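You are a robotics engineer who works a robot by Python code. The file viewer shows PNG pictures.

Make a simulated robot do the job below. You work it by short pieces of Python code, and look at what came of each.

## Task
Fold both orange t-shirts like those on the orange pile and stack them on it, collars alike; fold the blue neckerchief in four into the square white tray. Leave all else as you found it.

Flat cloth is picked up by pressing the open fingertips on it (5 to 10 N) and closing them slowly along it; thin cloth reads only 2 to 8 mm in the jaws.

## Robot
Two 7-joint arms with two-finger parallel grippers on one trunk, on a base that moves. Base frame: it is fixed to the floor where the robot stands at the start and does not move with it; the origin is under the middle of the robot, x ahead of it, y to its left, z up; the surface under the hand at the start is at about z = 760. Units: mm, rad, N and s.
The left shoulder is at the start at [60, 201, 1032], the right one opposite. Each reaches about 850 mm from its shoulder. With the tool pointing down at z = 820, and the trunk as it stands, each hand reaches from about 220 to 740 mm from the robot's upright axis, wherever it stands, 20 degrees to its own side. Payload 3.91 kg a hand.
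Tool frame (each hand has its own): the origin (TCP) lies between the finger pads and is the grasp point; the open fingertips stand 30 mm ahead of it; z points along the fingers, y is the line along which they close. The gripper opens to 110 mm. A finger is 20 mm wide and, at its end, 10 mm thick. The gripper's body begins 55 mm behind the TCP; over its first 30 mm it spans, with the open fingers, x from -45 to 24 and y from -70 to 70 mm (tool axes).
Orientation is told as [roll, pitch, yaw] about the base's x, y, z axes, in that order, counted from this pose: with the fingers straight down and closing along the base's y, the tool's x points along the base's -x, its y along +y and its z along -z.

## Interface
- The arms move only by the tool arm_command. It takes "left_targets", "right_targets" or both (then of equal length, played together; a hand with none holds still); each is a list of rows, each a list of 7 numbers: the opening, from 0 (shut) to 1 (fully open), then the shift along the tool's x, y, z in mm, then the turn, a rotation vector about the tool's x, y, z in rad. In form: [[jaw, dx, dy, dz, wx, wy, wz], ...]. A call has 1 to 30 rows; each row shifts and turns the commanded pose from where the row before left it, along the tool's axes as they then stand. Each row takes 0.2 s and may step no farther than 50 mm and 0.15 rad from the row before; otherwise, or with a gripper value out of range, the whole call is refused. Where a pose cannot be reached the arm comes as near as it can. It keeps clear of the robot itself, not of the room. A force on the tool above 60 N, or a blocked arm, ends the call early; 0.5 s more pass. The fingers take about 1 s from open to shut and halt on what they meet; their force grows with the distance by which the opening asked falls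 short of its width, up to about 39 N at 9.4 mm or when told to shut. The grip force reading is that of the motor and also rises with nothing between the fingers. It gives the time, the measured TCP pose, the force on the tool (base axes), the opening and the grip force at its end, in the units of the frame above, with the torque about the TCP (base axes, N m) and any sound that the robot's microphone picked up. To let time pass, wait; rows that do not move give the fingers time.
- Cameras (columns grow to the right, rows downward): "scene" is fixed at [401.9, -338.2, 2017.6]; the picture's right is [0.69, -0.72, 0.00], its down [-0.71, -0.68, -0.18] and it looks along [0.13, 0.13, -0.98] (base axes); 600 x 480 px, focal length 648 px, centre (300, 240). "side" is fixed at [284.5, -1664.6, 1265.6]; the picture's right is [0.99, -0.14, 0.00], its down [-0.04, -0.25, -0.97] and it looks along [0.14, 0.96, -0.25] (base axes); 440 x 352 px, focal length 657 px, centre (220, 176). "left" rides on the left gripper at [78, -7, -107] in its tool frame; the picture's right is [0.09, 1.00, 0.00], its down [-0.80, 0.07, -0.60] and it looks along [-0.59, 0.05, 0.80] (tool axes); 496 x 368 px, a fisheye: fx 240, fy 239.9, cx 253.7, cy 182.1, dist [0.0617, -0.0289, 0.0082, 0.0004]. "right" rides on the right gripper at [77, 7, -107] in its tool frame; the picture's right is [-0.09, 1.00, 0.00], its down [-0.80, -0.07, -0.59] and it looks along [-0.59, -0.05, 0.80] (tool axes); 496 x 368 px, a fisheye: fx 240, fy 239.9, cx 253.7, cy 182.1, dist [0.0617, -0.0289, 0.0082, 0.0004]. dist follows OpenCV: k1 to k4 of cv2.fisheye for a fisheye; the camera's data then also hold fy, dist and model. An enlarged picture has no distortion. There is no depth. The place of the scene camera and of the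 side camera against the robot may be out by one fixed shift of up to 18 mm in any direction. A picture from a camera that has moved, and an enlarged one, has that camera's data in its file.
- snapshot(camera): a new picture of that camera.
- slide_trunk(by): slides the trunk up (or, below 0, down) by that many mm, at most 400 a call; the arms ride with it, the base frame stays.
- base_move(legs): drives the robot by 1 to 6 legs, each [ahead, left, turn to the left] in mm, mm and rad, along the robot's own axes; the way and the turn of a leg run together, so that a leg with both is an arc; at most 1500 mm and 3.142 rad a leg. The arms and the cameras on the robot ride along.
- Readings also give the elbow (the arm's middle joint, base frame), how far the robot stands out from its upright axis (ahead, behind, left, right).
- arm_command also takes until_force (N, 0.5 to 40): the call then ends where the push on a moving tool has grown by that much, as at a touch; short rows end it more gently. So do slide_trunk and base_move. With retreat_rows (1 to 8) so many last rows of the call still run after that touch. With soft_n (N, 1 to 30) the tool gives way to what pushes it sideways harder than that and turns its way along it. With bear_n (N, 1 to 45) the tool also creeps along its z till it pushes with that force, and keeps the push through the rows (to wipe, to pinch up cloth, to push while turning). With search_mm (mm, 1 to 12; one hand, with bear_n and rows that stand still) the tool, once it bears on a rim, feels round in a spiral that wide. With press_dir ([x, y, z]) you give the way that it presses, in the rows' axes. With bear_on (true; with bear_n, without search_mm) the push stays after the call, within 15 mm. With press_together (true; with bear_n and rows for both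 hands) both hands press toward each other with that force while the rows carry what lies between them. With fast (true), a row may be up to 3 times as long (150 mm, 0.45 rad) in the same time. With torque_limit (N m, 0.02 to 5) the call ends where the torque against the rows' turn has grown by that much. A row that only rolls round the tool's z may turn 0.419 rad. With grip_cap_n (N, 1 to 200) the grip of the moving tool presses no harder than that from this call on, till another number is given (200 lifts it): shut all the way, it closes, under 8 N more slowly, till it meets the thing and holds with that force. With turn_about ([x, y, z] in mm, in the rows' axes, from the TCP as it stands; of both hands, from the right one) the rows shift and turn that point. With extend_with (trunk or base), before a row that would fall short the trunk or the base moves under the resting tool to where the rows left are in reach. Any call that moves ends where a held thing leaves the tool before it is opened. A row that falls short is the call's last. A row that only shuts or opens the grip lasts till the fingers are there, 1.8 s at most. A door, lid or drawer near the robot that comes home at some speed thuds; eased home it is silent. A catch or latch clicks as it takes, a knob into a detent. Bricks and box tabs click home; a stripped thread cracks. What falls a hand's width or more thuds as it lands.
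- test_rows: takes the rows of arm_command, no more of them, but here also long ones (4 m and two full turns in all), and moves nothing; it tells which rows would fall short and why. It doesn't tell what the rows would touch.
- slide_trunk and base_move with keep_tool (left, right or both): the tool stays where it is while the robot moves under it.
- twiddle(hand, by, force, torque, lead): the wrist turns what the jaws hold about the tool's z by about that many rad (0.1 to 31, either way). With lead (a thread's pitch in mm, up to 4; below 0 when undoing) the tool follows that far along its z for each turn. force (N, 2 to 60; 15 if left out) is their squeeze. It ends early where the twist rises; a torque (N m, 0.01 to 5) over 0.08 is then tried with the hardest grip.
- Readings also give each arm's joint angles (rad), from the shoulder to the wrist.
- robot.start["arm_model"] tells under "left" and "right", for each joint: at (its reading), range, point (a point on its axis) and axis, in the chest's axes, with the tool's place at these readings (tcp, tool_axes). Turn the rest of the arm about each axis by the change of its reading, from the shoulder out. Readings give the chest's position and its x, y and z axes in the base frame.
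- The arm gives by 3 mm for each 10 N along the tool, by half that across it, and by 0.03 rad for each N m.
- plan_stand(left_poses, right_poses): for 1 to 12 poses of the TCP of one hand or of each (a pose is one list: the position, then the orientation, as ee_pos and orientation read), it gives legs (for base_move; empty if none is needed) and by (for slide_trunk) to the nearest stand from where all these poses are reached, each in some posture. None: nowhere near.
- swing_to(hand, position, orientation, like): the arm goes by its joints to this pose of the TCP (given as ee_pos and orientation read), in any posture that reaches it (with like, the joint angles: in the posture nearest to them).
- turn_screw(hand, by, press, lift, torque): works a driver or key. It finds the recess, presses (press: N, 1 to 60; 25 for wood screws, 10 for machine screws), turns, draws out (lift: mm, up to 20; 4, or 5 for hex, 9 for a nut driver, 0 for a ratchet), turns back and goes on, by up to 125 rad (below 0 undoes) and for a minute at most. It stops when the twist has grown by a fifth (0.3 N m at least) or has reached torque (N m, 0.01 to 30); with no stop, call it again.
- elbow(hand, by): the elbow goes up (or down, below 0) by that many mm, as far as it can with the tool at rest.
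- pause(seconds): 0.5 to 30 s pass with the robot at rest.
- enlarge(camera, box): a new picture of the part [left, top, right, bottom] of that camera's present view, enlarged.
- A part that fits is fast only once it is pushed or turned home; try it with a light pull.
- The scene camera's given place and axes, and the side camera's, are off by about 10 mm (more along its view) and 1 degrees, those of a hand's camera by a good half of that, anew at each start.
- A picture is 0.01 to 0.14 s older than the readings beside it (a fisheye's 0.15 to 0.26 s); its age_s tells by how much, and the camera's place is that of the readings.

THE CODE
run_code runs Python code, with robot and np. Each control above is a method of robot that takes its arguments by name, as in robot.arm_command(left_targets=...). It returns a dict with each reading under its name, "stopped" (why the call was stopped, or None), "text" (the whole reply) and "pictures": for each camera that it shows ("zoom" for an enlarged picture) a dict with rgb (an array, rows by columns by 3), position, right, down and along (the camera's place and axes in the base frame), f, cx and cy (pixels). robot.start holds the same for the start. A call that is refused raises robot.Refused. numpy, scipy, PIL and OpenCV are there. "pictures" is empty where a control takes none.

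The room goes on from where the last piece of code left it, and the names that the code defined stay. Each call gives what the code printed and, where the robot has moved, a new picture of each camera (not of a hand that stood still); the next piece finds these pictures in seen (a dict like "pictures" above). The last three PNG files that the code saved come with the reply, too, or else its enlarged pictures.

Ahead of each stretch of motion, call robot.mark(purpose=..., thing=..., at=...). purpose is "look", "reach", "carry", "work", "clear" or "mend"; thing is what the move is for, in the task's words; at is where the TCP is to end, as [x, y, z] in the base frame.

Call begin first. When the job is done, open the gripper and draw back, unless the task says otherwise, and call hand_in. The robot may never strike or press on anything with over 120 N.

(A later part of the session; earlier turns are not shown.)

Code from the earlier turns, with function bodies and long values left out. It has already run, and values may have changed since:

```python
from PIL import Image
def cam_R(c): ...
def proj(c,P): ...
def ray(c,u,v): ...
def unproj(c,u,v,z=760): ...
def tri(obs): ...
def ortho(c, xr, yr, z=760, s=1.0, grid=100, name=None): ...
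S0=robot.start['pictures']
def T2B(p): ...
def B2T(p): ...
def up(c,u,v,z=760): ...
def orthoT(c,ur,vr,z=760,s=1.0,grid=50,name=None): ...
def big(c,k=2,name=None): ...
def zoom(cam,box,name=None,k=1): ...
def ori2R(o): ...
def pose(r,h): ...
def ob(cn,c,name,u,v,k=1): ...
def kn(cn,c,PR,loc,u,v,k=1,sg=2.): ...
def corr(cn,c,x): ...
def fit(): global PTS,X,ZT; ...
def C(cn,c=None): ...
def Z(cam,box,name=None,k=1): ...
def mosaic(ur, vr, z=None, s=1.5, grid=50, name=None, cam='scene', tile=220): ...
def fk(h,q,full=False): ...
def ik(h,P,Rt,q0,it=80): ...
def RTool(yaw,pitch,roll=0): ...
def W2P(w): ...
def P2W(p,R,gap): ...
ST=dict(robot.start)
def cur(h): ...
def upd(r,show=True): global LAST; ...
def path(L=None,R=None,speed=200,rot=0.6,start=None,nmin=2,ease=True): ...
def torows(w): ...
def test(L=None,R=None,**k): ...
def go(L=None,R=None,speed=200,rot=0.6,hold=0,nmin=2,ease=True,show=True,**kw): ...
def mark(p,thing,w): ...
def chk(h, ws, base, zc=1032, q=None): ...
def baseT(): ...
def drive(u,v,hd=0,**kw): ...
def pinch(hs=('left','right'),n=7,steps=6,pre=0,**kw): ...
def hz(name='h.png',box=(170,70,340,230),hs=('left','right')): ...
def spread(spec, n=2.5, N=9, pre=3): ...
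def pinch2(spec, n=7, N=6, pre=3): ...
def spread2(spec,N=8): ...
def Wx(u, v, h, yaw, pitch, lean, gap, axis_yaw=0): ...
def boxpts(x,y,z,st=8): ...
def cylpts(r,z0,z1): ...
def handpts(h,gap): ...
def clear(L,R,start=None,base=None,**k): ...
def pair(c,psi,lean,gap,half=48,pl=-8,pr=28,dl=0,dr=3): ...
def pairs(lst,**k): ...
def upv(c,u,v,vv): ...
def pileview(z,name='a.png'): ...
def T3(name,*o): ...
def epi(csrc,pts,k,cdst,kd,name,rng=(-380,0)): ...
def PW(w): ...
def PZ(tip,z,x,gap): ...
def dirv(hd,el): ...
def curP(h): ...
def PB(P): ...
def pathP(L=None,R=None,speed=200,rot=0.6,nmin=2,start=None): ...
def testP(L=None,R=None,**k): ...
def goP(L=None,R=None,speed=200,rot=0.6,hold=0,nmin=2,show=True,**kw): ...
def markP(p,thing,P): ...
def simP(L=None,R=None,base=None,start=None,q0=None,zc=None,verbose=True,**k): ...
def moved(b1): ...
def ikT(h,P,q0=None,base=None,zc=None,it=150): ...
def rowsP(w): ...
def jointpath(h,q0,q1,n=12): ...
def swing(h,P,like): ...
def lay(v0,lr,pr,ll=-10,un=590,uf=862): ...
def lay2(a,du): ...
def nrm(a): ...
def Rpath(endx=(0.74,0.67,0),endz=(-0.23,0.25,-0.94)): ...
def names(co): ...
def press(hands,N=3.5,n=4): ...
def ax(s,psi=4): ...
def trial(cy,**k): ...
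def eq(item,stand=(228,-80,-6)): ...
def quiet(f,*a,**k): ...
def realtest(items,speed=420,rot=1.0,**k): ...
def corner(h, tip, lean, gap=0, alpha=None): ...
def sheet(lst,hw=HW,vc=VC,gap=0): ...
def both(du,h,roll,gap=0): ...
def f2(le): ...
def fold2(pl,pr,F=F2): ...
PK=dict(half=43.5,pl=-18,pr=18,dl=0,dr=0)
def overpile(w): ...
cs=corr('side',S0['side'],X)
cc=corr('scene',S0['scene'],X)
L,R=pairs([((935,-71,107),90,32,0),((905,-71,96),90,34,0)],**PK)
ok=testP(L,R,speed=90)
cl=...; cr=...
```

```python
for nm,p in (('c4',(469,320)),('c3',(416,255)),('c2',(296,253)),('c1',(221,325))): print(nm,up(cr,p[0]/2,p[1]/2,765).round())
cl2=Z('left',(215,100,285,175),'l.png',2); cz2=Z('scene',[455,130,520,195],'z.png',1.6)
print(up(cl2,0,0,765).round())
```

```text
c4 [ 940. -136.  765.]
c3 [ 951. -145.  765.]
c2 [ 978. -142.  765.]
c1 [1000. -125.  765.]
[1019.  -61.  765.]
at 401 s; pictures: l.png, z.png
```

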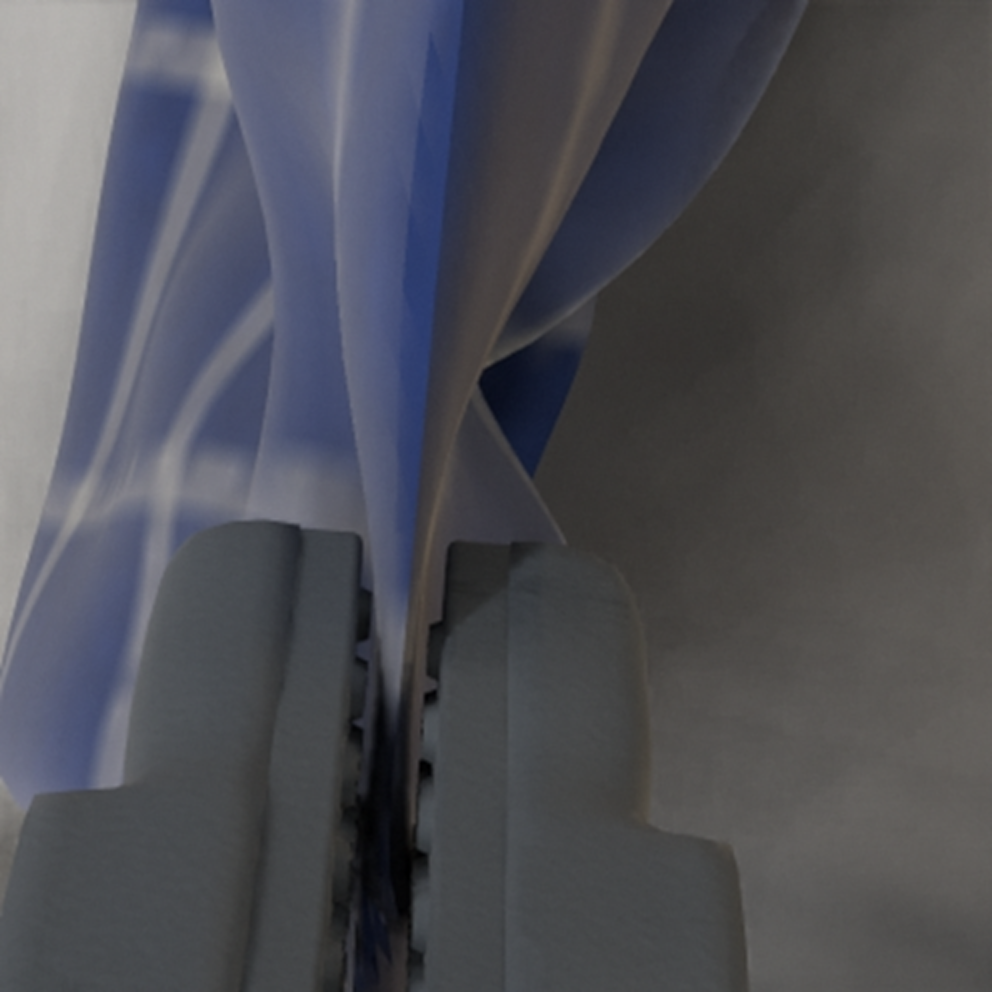

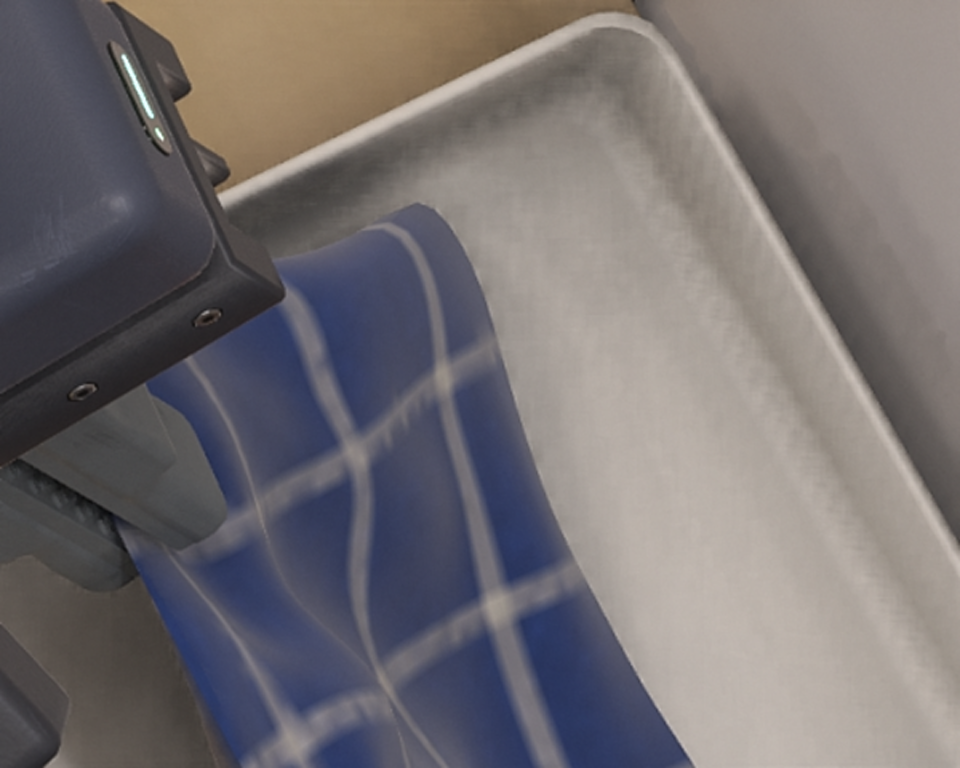

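```python
for pr,pl in ((18,-18),(13,-23),(8,-27),(3,-32)):
    for lean in (24,32,40):
        o=[]
        for c in ((866,-71,50),(905,-71,28),(905,-71,18)):
            l,r_=pair(c,90,lean,0,half=43.5,pl=pl,pr=pr,dl=0,dr=0); o.append(overpile(r_))
        print(pr,lean,o,end=' '); simP([l],[r_])
```

```text
18 24 [123, 101, 91] hands 30 arms 72 errL 0 errR 0 low 58 maxu 927 qL [-0.39  1.24 -0.2   1.13  0.11  0.4   1.7 ] qR [ 0.23  1.06  0.3   1.3  -0.53  0.45 -1.39]
18 32 [114, 92, 82] hands 30 arms 72 errL 0 errR 0 low 47 maxu 916 qL [-0.41  1.22 -0.21  1.26  0.09  0.17  1.68] qR [ 0.21  1.03  0.23  1.43 -0.58  0.21 -1.35]
18 40 [104, 82, 72] hands 30 arms 72 errL 0 errR 0 low 35 maxu 916 qL [-0.44  1.22 -0.23  1.37  0.08 -0.06  1.68] qR [ 0.15  1.01  0.1   1.53 -0.61 -0.05 -1.31]
13 24 [134, 112, 102] hands 30 arms 69 errL 0 errR 0 low 54 maxu 929 qL [-0.29  1.23 -0.07  1.15  0.11  0.38  1.6 ] qR [ 0.12  1.04  0.17  1.31 -0.56  0.43 -1.28]
13 32 [124, 102, 92] hands 30 arms 69 errL 0 errR 0 low 43 maxu 918 qL [-0.28  1.2  -0.05  1.27  0.07  0.15  1.57] qR [ 0.06  1.01  0.05  1.44 -0.6   0.17 -1.21]
13 40 [113, 91, 81] hands 30 arms 69 errL 0 errR 0 low 32 maxu 916 qL [-0.28  1.2  -0.04  1.37  0.01 -0.08  1.56] qR [-0.05  1.01 -0.14  1.55 -0.57 -0.11 -1.17]
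8 24 [144, 122, 112] hands 30 arms 63 errL 0 errR 0 low 51 maxu 931 qL [-0.2   1.23  0.04  1.15  0.1   0.37  1.51] qR [ 0.    1.04  0.05  1.32 -0.58  0.42 -1.17]
8 32 [134, 112, 102] hands 30 arms 63 errL 0 errR 0 low 40 maxu 920 qL [-0.17  1.2   0.08  1.27  0.05  0.15  1.48] qR [-0.09  1.02 -0.12  1.45 -0.61  0.15 -1.07]
8 40 [127, 100, 90] hands 30 arms 63 errL 0 errR 0 low 29 maxu 916 qL [-0.15  1.2   0.11  1.37 -0.04 -0.07  1.47] qR [-0.24  1.05 -0.35  1.55 -0.52 -0.13 -1.03]
3 24 [153, 131, 121] hands 28 arms 60 errL 0 errR 0 low 46 maxu 933 qL [-0.09  1.24  0.17  1.15  0.1   0.38  1.41] qR [-0.1   1.05 -0.07  1.32 -0.61  0.43 -1.06]
3 32 [142, 120, 110] hands 28 arms 60 errL 0 errR 0 low 36 maxu 922 qL [-0.05  1.22  0.23  1.26  0.02  0.17  1.37] qR [-0.23  1.05 -0.27  1.45 -0.61  0.16 -0.95]
3 40 [139, 108, 98] hands 28 arms 60 errL 0 errR 0 low 25 maxu 916 qL [ 0.    1.23  0.29  1.36 -0.09 -0.04  1.36] qR [-0.4   1.11 -0.52  1.55 -0.49 -0.12 -0.91]
at 401 s; pictures: none, as the robot has not moved
```

```python
def pp(c,lean,gap,pr,pl): return pair(c,90,lean,gap,half=43.5,pl=pl,pr=pr,dl=0,dr=0)
W_=[pp((886,-71,80),34,0,16,-20),pp((868,-71,62),33,0,13,-23),pp((858,-71,51),32,0,11,-25)]
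L=[a for a,b in W_]; R=[b for a,b in W_]
print([overpile(w) for w in R]); simP(L,R); ok=testP(L,R,speed=80)
if ok:
    markP('carry','blue neckerchief',L[-1])
    r=goP(L,R,speed=80)
    cl=Z('left',(130,0,340,190),'l.png',2); cr=Z('right',(150,10,360,190),'r.png',2)
    cz=Z('scene',[410,110,570,260],'z.png',1.6)
```

```text
[146, 135, 129]
hands 30 arms 68 errL 0 errR 0 low 75 maxu 916 qL [-0.29  1.05 -0.01  1.51  0.06  0.07  1.58] qR [-0.09  0.86 -0.1   1.67 -0.59  0.09 -1.1 ]
6 rows: every row is in reach
t 402.8 stopped None base [234.0, -58.3, -0.33] chest z 1032.7
  left [857.3 -28.2  50.9  76.3 -21.3 -34.4] gap 3.1 F [ 0.2 -0.8 -0.2] grip 7.1 q [-0.28  1.03 -0.01  1.53  0.06  0.06  1.57]
  right [ 858.  -114.6   51.1   95.7    9.1  -32.6] gap 2.4 F [-0.2  0.2  1. ] grip 37.9 q [-0.13  0.85 -0.13  1.68 -0.57  0.08 -1.1 ]
   ["left joints allow a turn about the tool's z of: [5.76, -2.618]", "right joints allow a turn about the tool's z of: [5.76, -2.618]"]
at 403 s; pictures: scene, right, left, side, l.png, r.png, z.png
```

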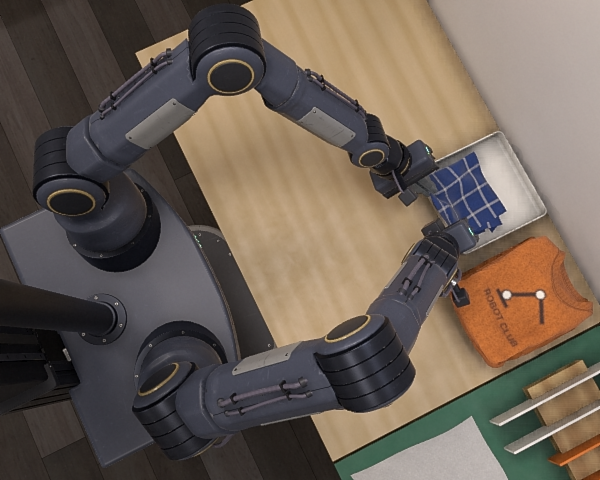

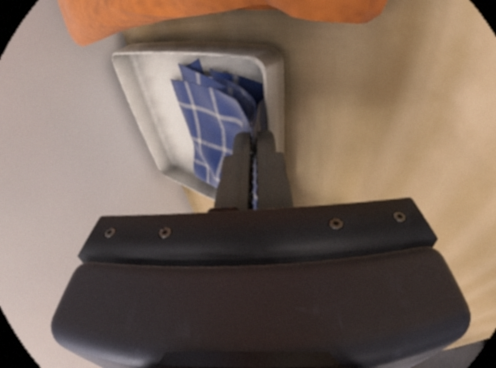

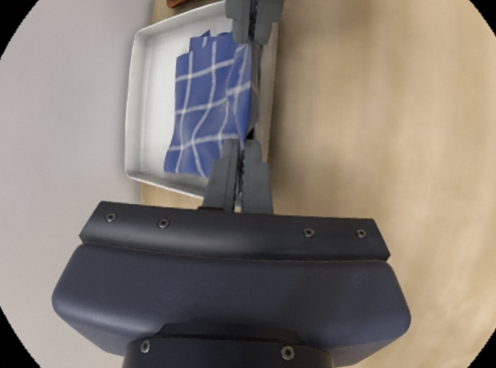

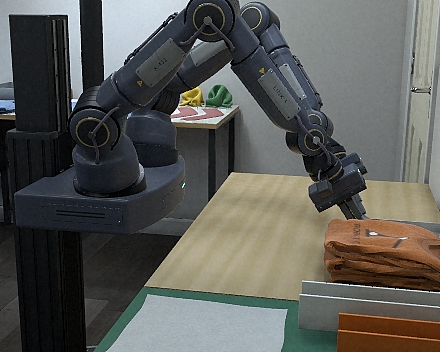

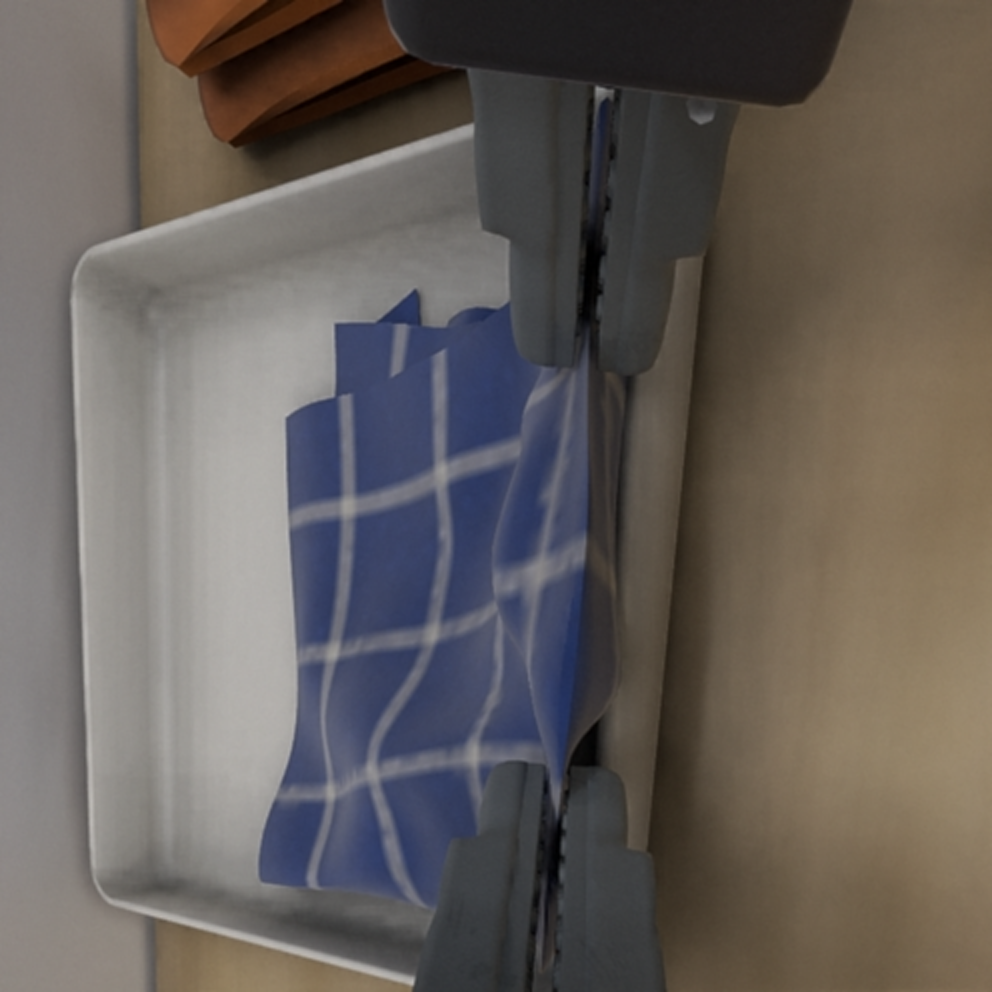

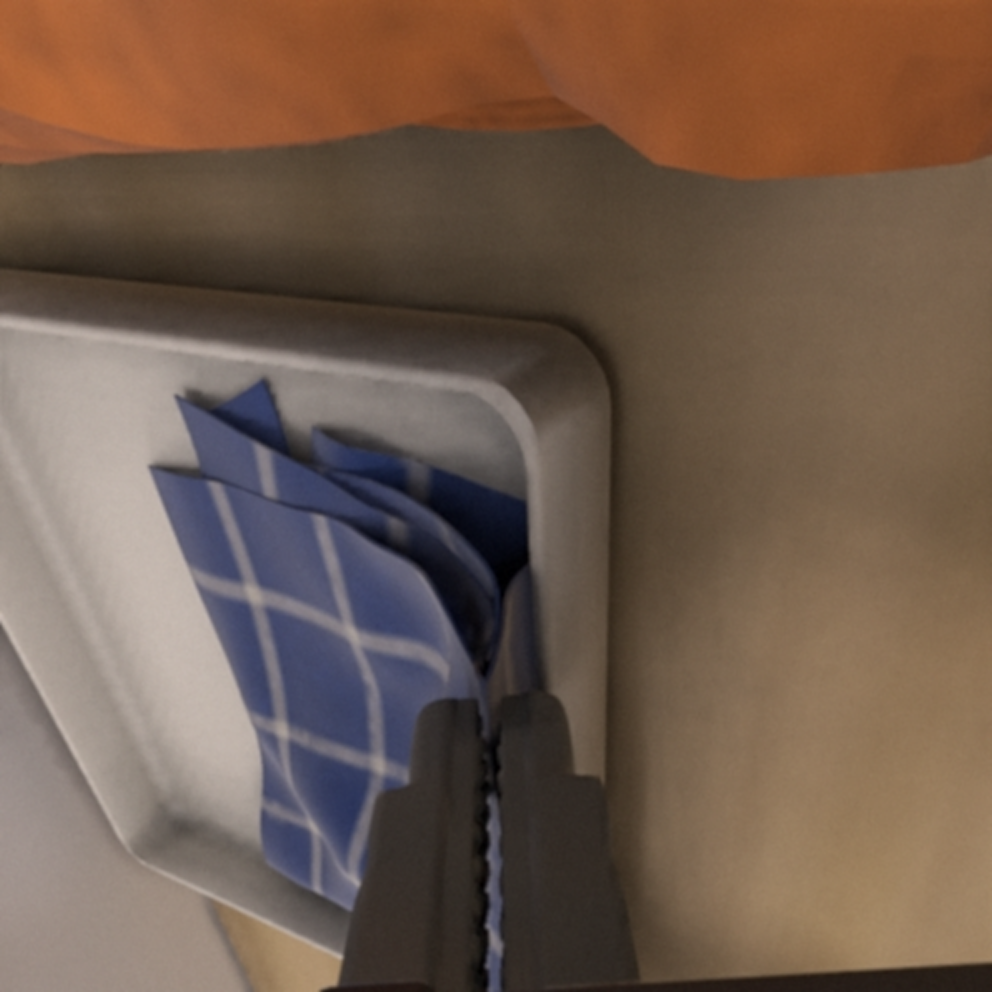

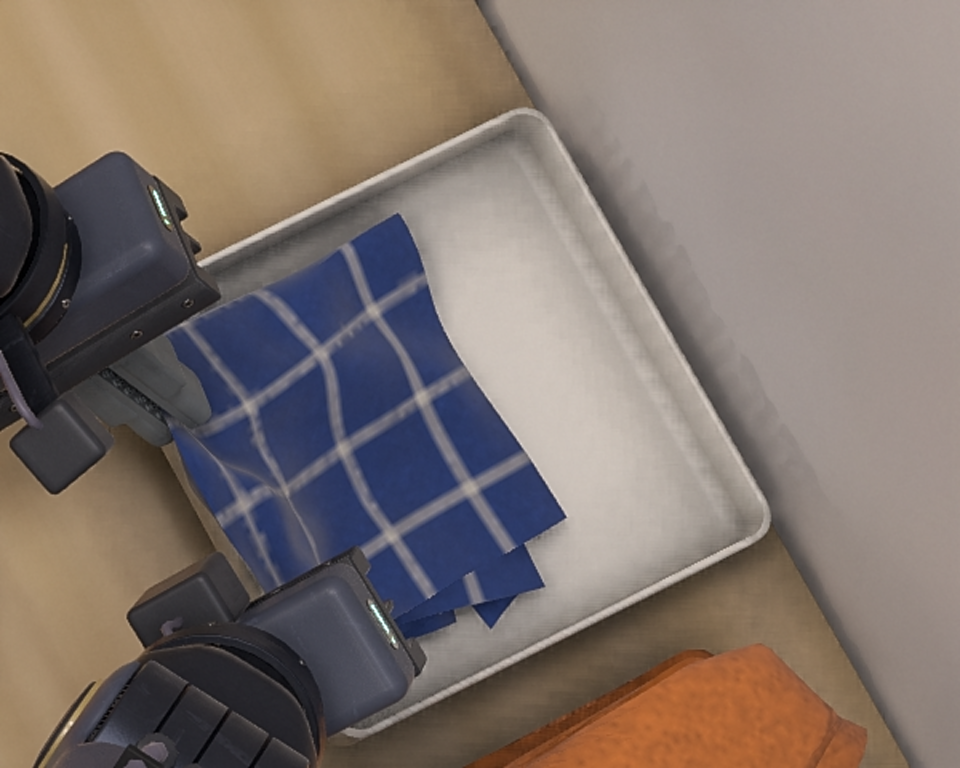

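```python
cr2=Z('right',(160,50,260,130),'r.png',2); cl2=Z('left',(160,20,240,100),'l.png',2)
im=mosaic((840,1060),(-185,40),z=768,s=4,name='m.png')
```

```text
at 403 s; pictures: r.png, l.png, m.png
```

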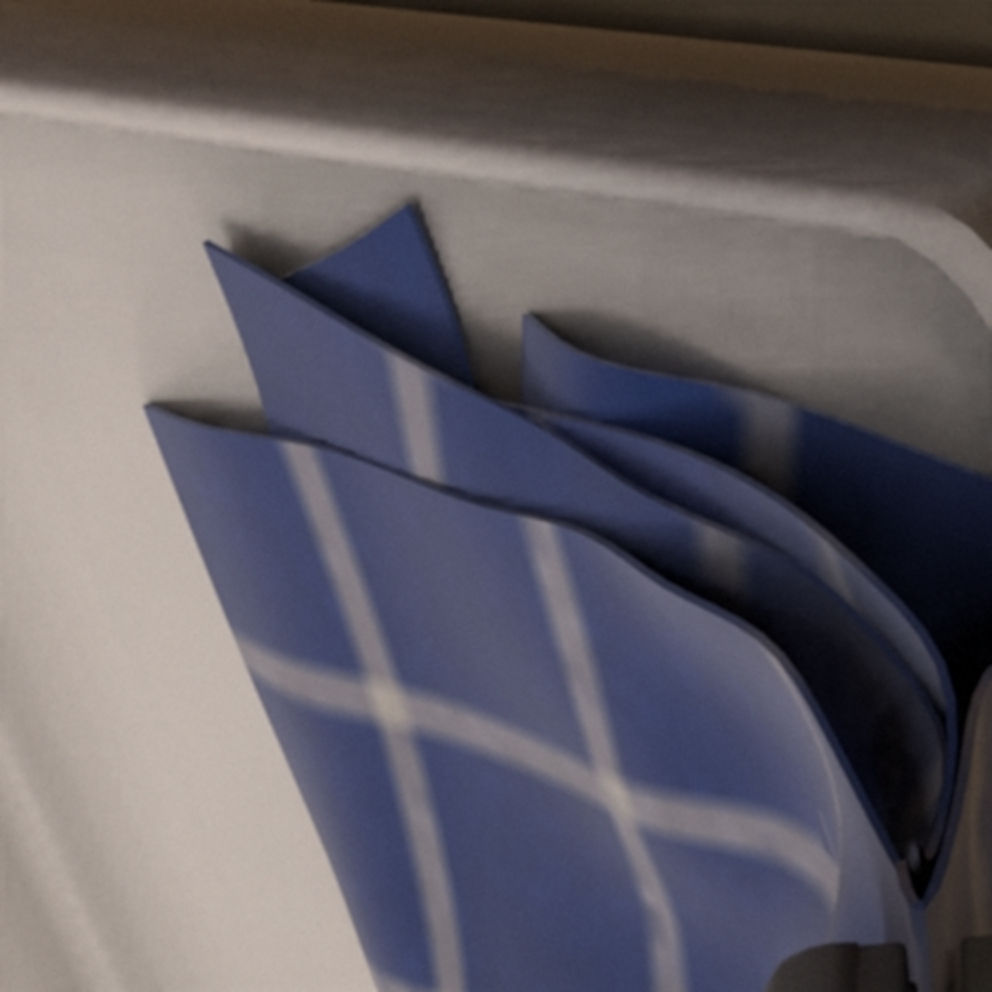

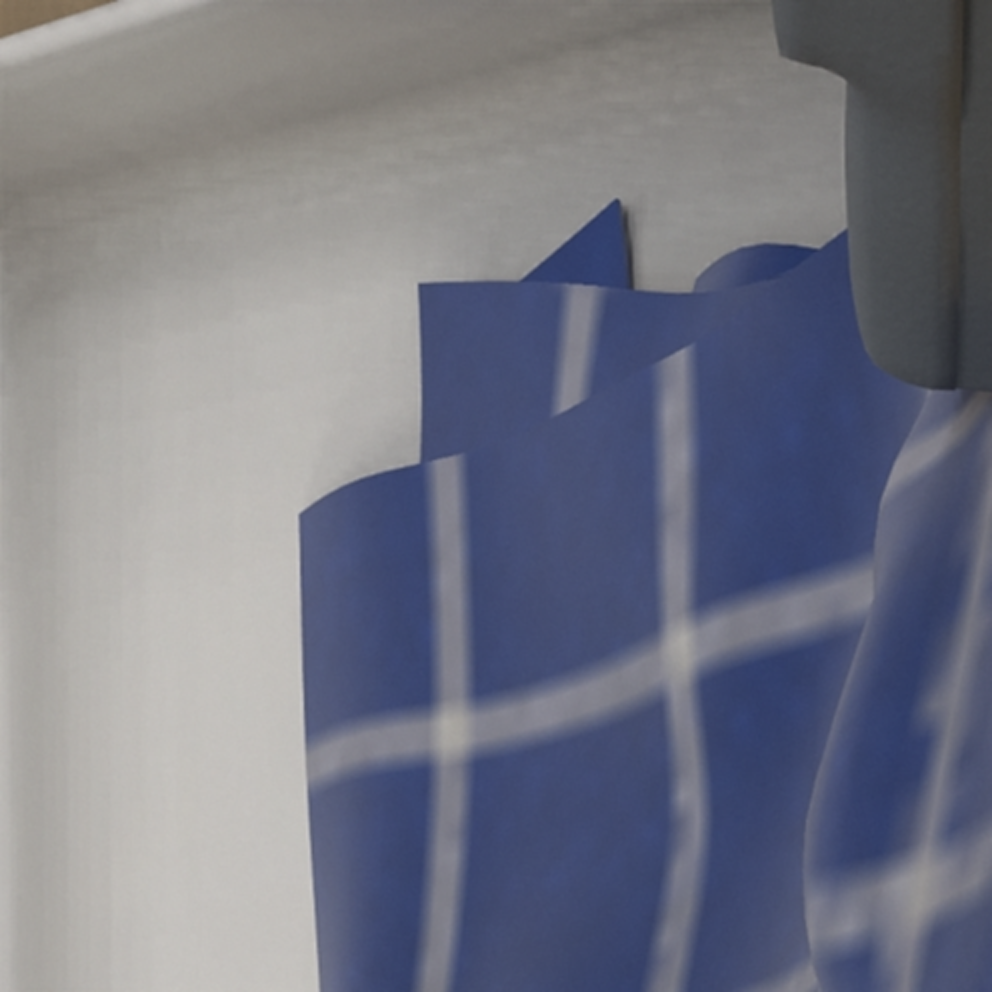

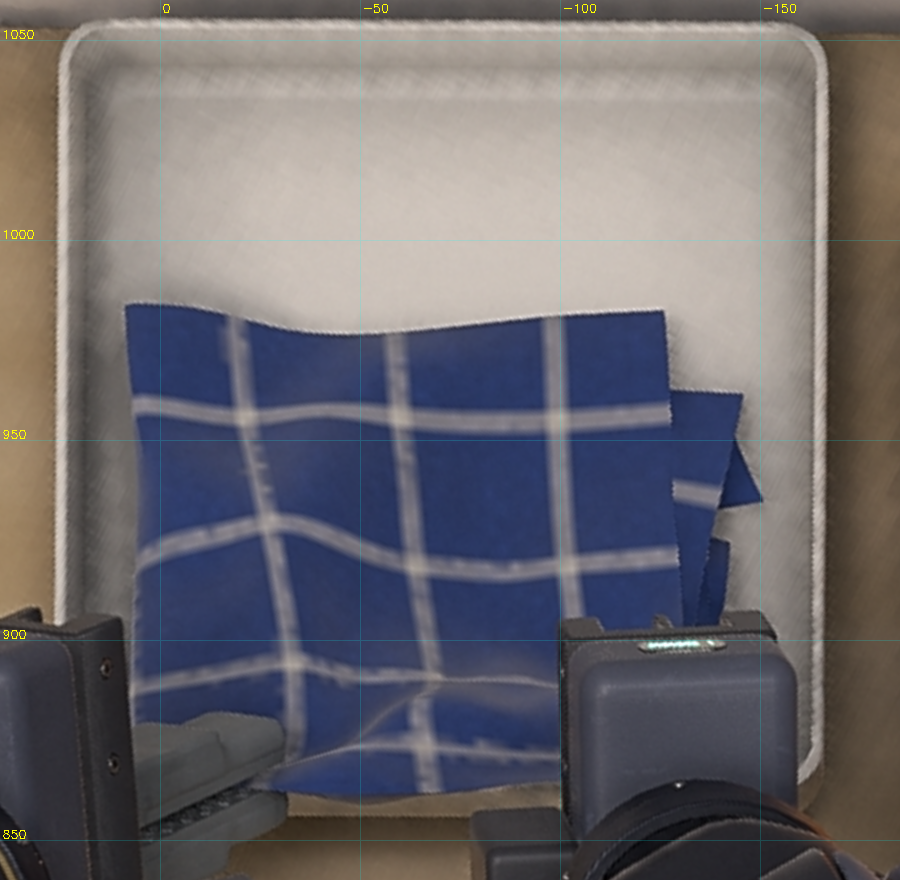

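```python
def T2v(nm,u,v,c,px,py,k,z=768):
    P=T2B(np.array([u,v,z])); q=proj(cc,P[None])[0]
    return T3(nm,(cc,q[0],q[1],1),(c,px,py,k))
def mp(px,py): return 1060-py/4,40-px/4
for nm,m,l in (('a1',(247,417),(331,791)),('a2',(399,417),(335,652)),('a3',(555,420),(349,506)),
               ('b1',(270,522),(373,772)),('b2',(414,566),(433,635)),('b3',(567,566),(441,476)),
               ('c1',(293,661),(475,752)),('cornerL',(125,305),(260,880)),('cornerR',(664,311),(286,418)),('c2',(742,394),(335,324)),('c3',(762,500),(416,290)),('eb',(137,560),(425,905)),('ea',(133,405),(314,887))):
    T2v(nm,*mp(*m),cl,*l,2)
```

```text
a1 [952.4 -21.9  16.9] [1. 1.]
a2 [953.3 -59.4  15.4] [1.1 1.1]
a3 [954.9 -98.    9.8] [1. 1.]
b1 [920.1 -29.7  34.6] [1. 1.]
b2 [914.5 -63.6  20.9] [1.1 1.1]
b3 [ 916.2 -101.    17.6] [1.7 1.7]
c1 [883.3 -36.6  43. ] [0.6 0.6]
cornerL [979.5   7.7  18.3] [0.5 0.5]
cornerR [ 984.3 -124.5    5.3] [1.7 1.7]
c2 [ 962.6 -144.3    8.1] [1.7 1.7]
c3 [ 937.2 -149.4    5.5] [1.6 1.6]
eb [916.3   4.9  18. ] [0.6 0.6]
ea [953.4   5.4  21.6] [0.6 0.6]
at 403 s; pictures: none, as the robot has not moved
```

```python
print({k:(np.round(v,0) if not isinstance(v,(str,dict)) and v is not None and np.ndim(v)<2 else v) for k,v in ST.items() if 'stand' in k or 'chest' in k or 'base' in k or 'trunk' in k or 'out' in k})
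for b in (240,280):
  for u,h,lean,pr,pl in ((998,28,22,10,-26),(998,22,16,12,-24),(1010,30,24,10,-26),(1018,40,26,10,-26),(1018,40,20,10,-26)):
    l,r_=pp((u,-71,h),lean,0,pr,pl); print(b,u,h,lean,overpile(r_),end=' '); simP([l],[r_],base=np.array([b,21.5,0.2]))
Image.fromarray(S0['side']['rgb']).resize((1100,880),Image.BICUBIC).save('s0.png')
Image.fromarray(S0['scene']['rgb']).resize((1000,800),Image.BICUBIC).save('s1.png')
```

```text
{'trunk travel left (down, up)': array([-476.,  114.]), 'stands out': array([630., 290., 290., 310.]), 'chest position': array([ 235.,  -60., 1033.]), 'chest axes': [[0.9447, -0.3279, -0.0026], [0.3279, 0.9447, 0.0003], [0.0024, -0.0011, 1.0]], "left joints allow a turn about the tool's z of": array([ 6., -3.]), "right joints allow a turn about the tool's z of": array([ 6., -3.])}
240 998 28 22 120 hands 34 arms 67 errL 0 errR 0 low 64 maxu 1026 qL [-0.2   1.56  0.01  0.34  0.07  0.88  1.58] qR [ 0.06  1.32  0.23  0.68 -0.5   0.82 -1.43]
240 998 22 16 116 hands 34 arms 67 errL 14 errR 0 low 68 maxu 1033 qL [-0.21  1.69 -0.05  0.06  0.08  1.11  1.66] qR [ 0.05  1.44  0.3   0.41 -0.47  1.05 -1.52]
240 1010 30 24 120 hands 34 arms 67 errL 0 errR 0 low 64 maxu 1035 qL [-0.19  1.61  0.01  0.23  0.06  0.9   1.57] qR [ 0.06  1.34  0.24  0.63 -0.51  0.81 -1.44]
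240 1018 40 26 127 hands 34 arms 67 errL 0 errR 0 low 71 maxu 1041 qL [-0.2   1.61  0.01  0.21  0.06  0.89  1.56] qR [ 0.05  1.33  0.24  0.63 -0.51  0.78 -1.44]
240 1018 40 20 134 hands 34 arms 67 errL 19 errR 0 low 75 maxu 1049 qL [-0.2   1.67 -0.    0.06  0.07  1.05  1.61] qR [ 0.02  1.45  0.26  0.35 -0.47  1.03 -1.51]
280 998 28 22 120 hands 34 arms 67 errL 0 errR 0 low 64 maxu 1026 qL [-0.21  1.36  0.01  0.77  0.07  0.64  1.57] qR [ 0.07  1.17  0.2   0.98 -0.54  0.67 -1.33]
280 998 22 16 116 hands 34 arms 67 errL 0 errR 0 low 68 maxu 1033 qL [-0.23  1.45 -0.05  0.58  0.09  0.85  1.64] qR [ 0.1   1.25  0.28  0.82 -0.51  0.86 -1.4 ]
280 1010 30 24 120 hands 34 arms 67 errL 0 errR 0 low 64 maxu 1035 qL [-0.2   1.38  0.02  0.73  0.06  0.63  1.56] qR [ 0.07  1.19  0.2   0.95 -0.55  0.65 -1.33]
280 1018 40 26 127 hands 34 arms 67 errL 0 errR 0 low 71 maxu 1041 qL [-0.2   1.38  0.02  0.73  0.06  0.62  1.55] qR [ 0.07  1.18  0.2   0.95 -0.54  0.62 -1.34]
280 1018 40 20 134 hands 34 arms 67 errL 0 errR 0 low 75 maxu 1049 qL [-0.21  1.45  0.    0.54  0.08  0.83  1.6 ] qR [ 0.06  1.24  0.23  0.79 -0.51  0.82 -1.39]
at 403 s; pictures: s0.png, s1.png
```

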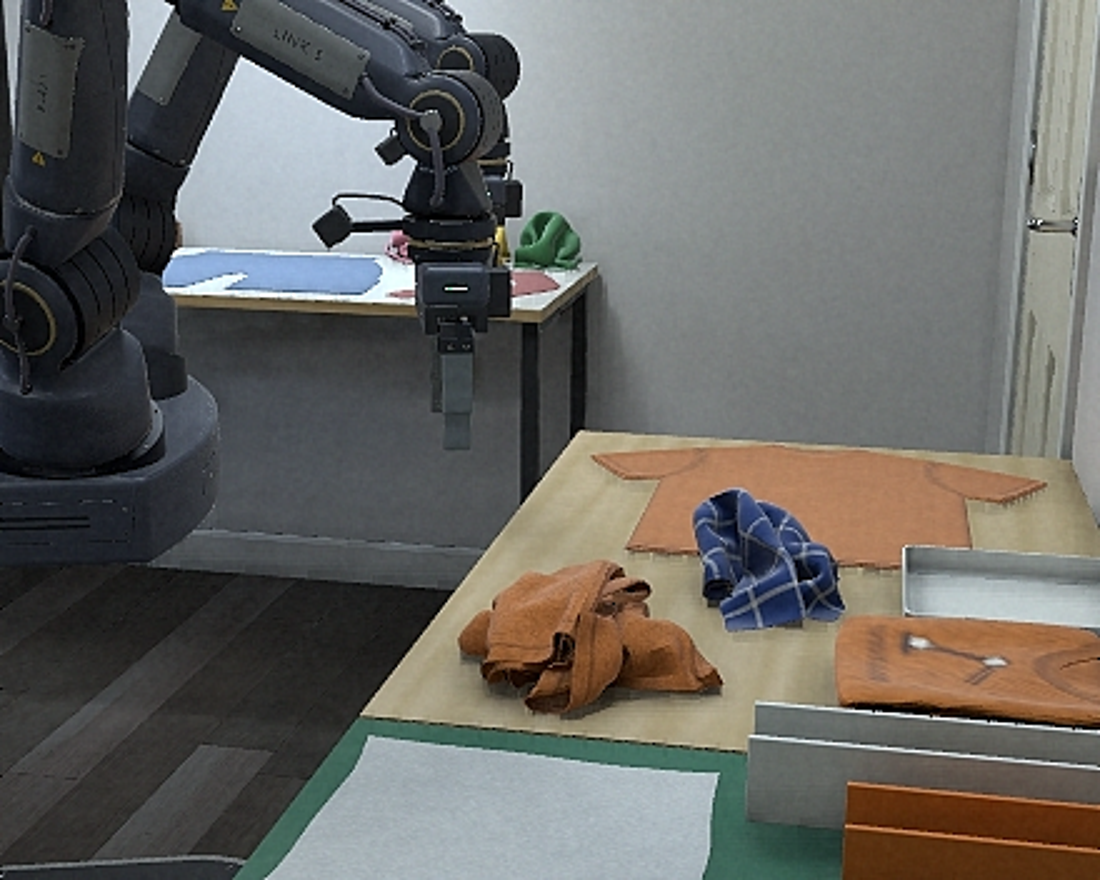

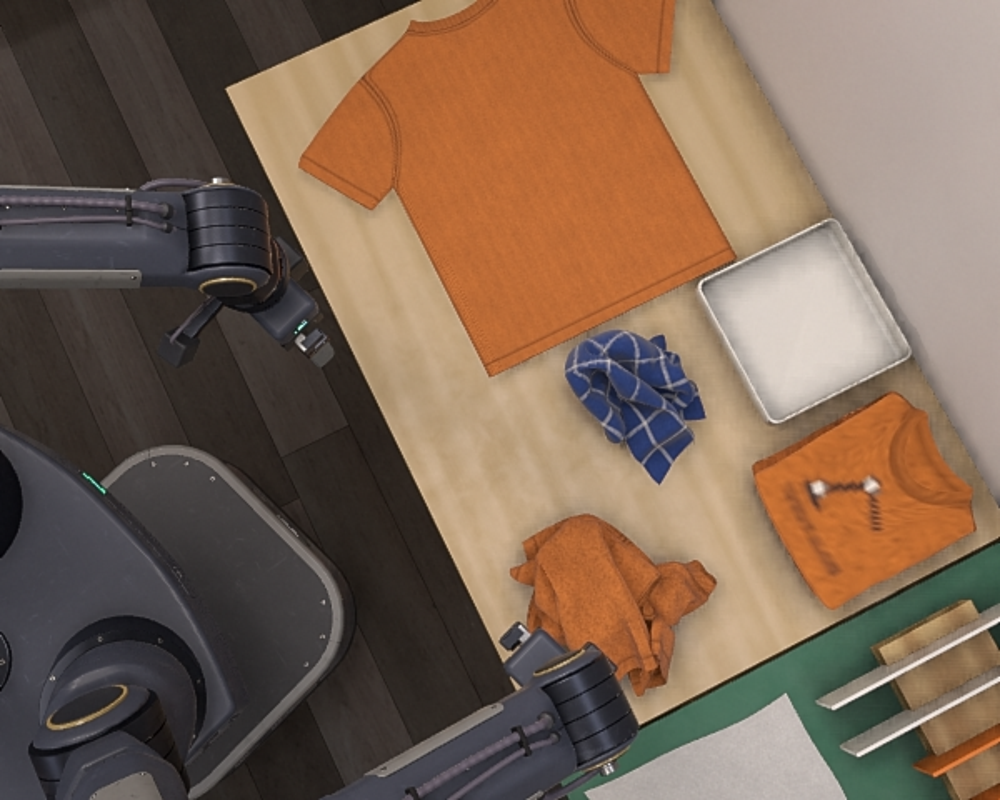

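```python
W_=[pp((856,-71,105),28,0,13,-23),pp((845,-71,168),22,0,15,-21),pp((815,-71,176),20,0,15,-21),pp((797,-71,156),18,0,15,-21)]
L=[a for a,b in W_]; R=[b for a,b in W_]
print([overpile(w) for w in R]); simP(L,R); ok=testP(L,R,speed=130)
if ok:
    markP('mend','blue neckerchief',L[-1])
    r=goP(L,R,speed=130)
    cl=Z('left',(170,0,340,190),'l.png',2); cr=Z('right',(190,10,360,190),'r.png',2)
    q=proj(cs,T2B(np.array([[730,-71,950],[900,-71,760]]))); cz=Z('side',[q[0,0],q[0,1],q[1,0],q[1,1]],'z.png',2)
```

```text
[184, 249, 267, 310]
hands 32 arms 67 errL 0 errR 0 low 75 maxu 875 qL [-0.56  0.8  -0.21  1.52  0.12  0.56  1.79] qR [ 0.12  0.59  0.28  1.66 -0.42  0.65 -1.26]
8 rows: every row is in reach
t 404.8 stopped None base [234.0, -58.3, -0.33] chest z 1032.3
  left [797.7 -27.6 155.7  83.2 -19.9 -19.7] gap 3.1 F [ 0.3 -0.3  0.5] grip 6.8 q [-0.53  0.78 -0.18  1.54  0.07  0.53  1.83]
  right [ 797.4 -114.8  155.2   94.9   14.6  -18.5] gap 2.4 F [0.4 0.3 0.9] grip 38.1 q [ 0.1   0.58  0.26  1.67 -0.4   0.65 -1.28]
   ["left joints allow a turn about the tool's z of: [5.585, -1.92]", "right joints allow a turn about the tool's z of: [5.411, -2.094]"]
at 407 s; pictures: scene, right, left, side, l.png, r.png, z.png
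```

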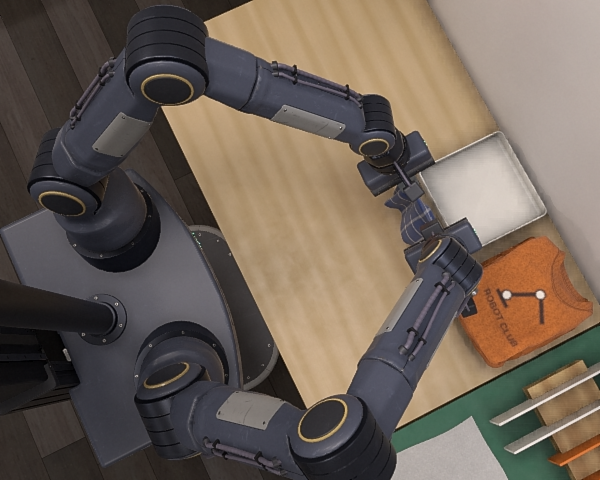

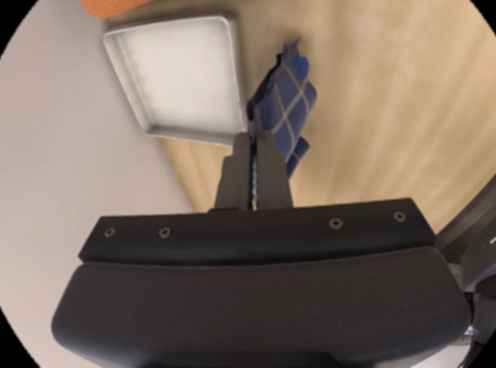

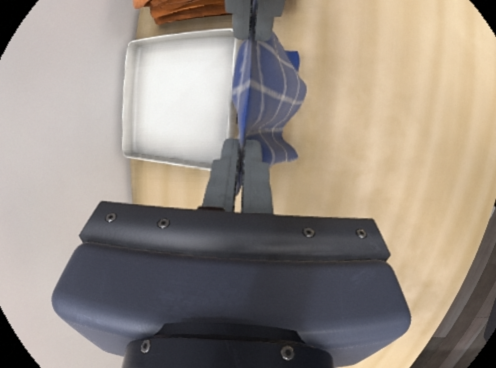

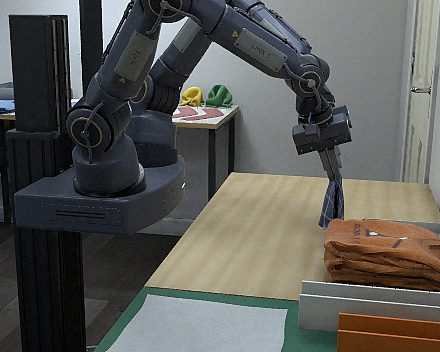

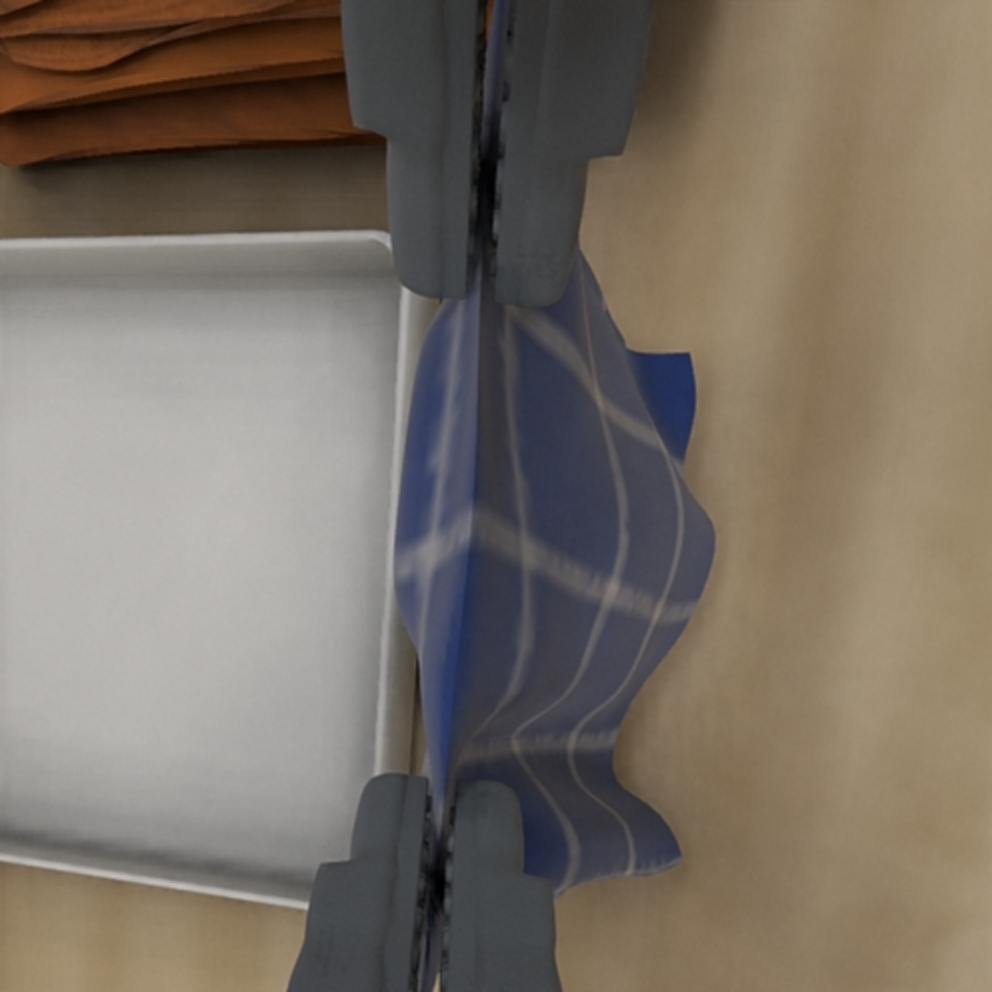

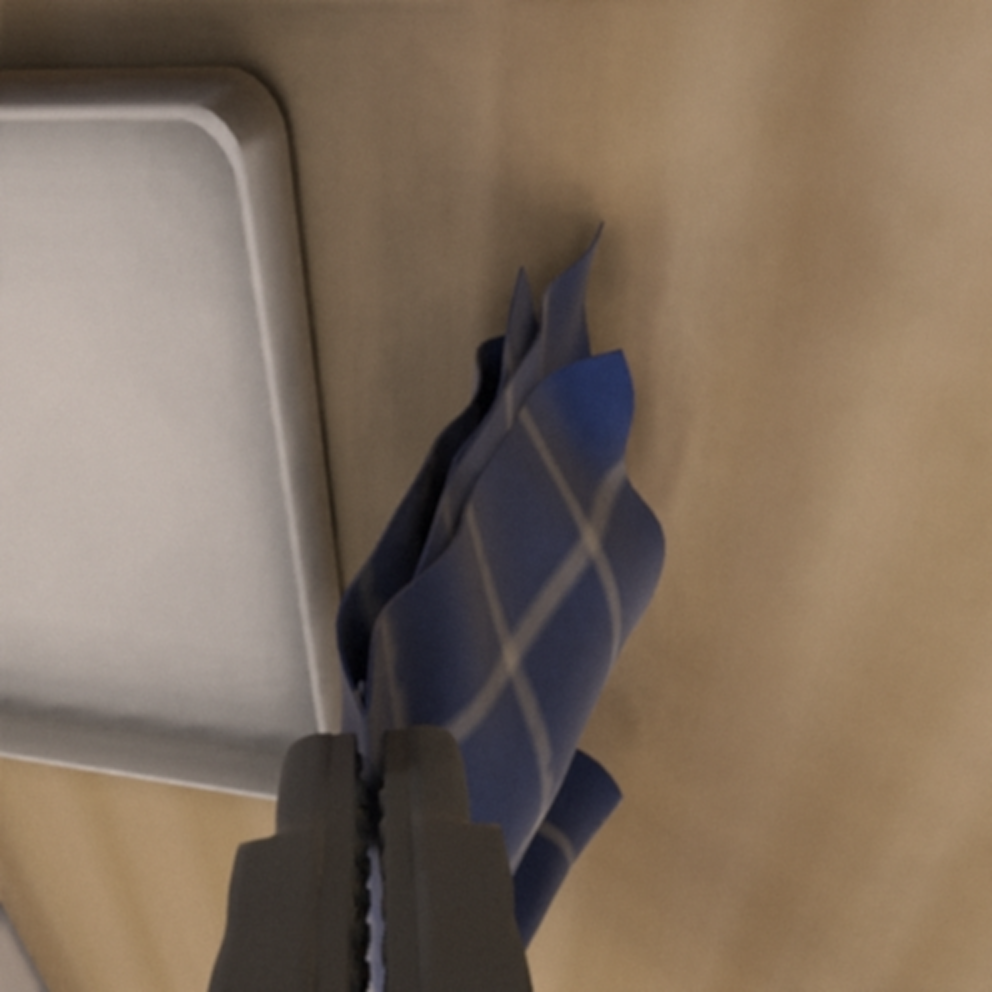

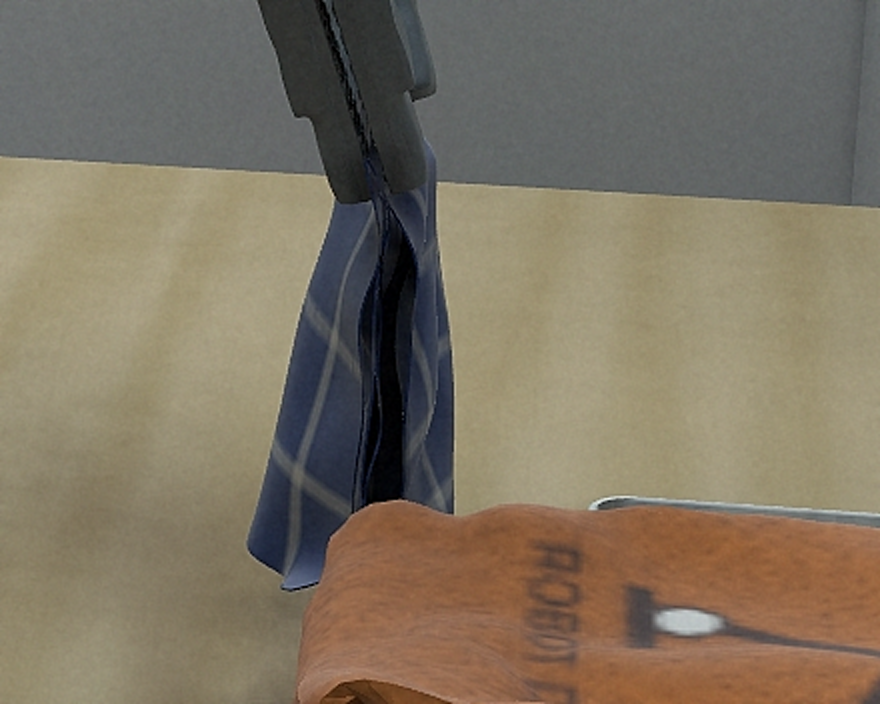

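```python
W_=[pp((868,-71,136),18,0,15,-21),pp((898,-71,96),18,0,15,-21),pp((935,-71,56),18,0,15,-21)]
L=[a for a,b in W_]; R=[b for a,b in W_]
markP('carry','blue neckerchief',L[-1])
r=drive(285,21.5,0.2)
if not r['stopped']:
    print([overpile(w) for w in R]); simP(L,R); ok=testP(L,R,speed=100)
    if ok:
        r=goP(L,R,speed=100)
        cl=Z('left',(190,0,400,190),'l.png',2); cr=Z('right',(200,10,420,190),'r.png',2)
        cz=Z('scene',[390,110,560,270],'z.png',1.6)
```

```text
t 407.8 stopped None base [272.9, -72.2, -0.334] chest z 1032.2
  left [842.  -27.4 154.4  83.3 -19.9 -19.4] gap 3.1 F [ 0.1 -0.1  0. ] grip 6.4 q [-0.53  0.78 -0.18  1.54  0.07  0.54  1.83]
  right [ 842.2 -114.6  154.9   94.9   14.5  -18.5] gap 2.4 F [0.3 0.2 0.7] grip 38.0 q [ 0.1   0.58  0.26  1.66 -0.4   0.65 -1.28]
baseT [281.5  21.1  -0. ]
[221, 181, 141]
hands 32 arms 70 errL 0 errR 0 low 102 maxu 967 qL [-0.34  1.16 -0.12  1.11  0.09  0.59  1.71] qR [ 0.12  0.99  0.23  1.26 -0.44  0.64 -1.37]
8 rows: every row is in reach
t 410.9 stopped None base [272.9, -72.2, -0.334] chest z 1032.3
  left [934.1 -27.9  56.4  83.2 -19.9 -19.2] gap 3.1 F [-0.2 -0.2  0.5] grip 6.7 q [-0.35  1.14 -0.13  1.15  0.1   0.56  1.7 ]
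  right [ 934.3 -114.1   56.3   94.9   14.5  -18.6] gap 2.4 F [ 0.7 -0.4  0.9] grip 37.8 q [ 0.12  0.97  0.23  1.3  -0.44  0.62 -1.36]
   ["left joints allow a turn about the tool's z of: [5.411, -1.745]", "right joints allow a turn about the tool's z of: [5.236, -1.92]"]
at 412 s; pictures: scene, right, left, side, l.png, r.png, z.png
```

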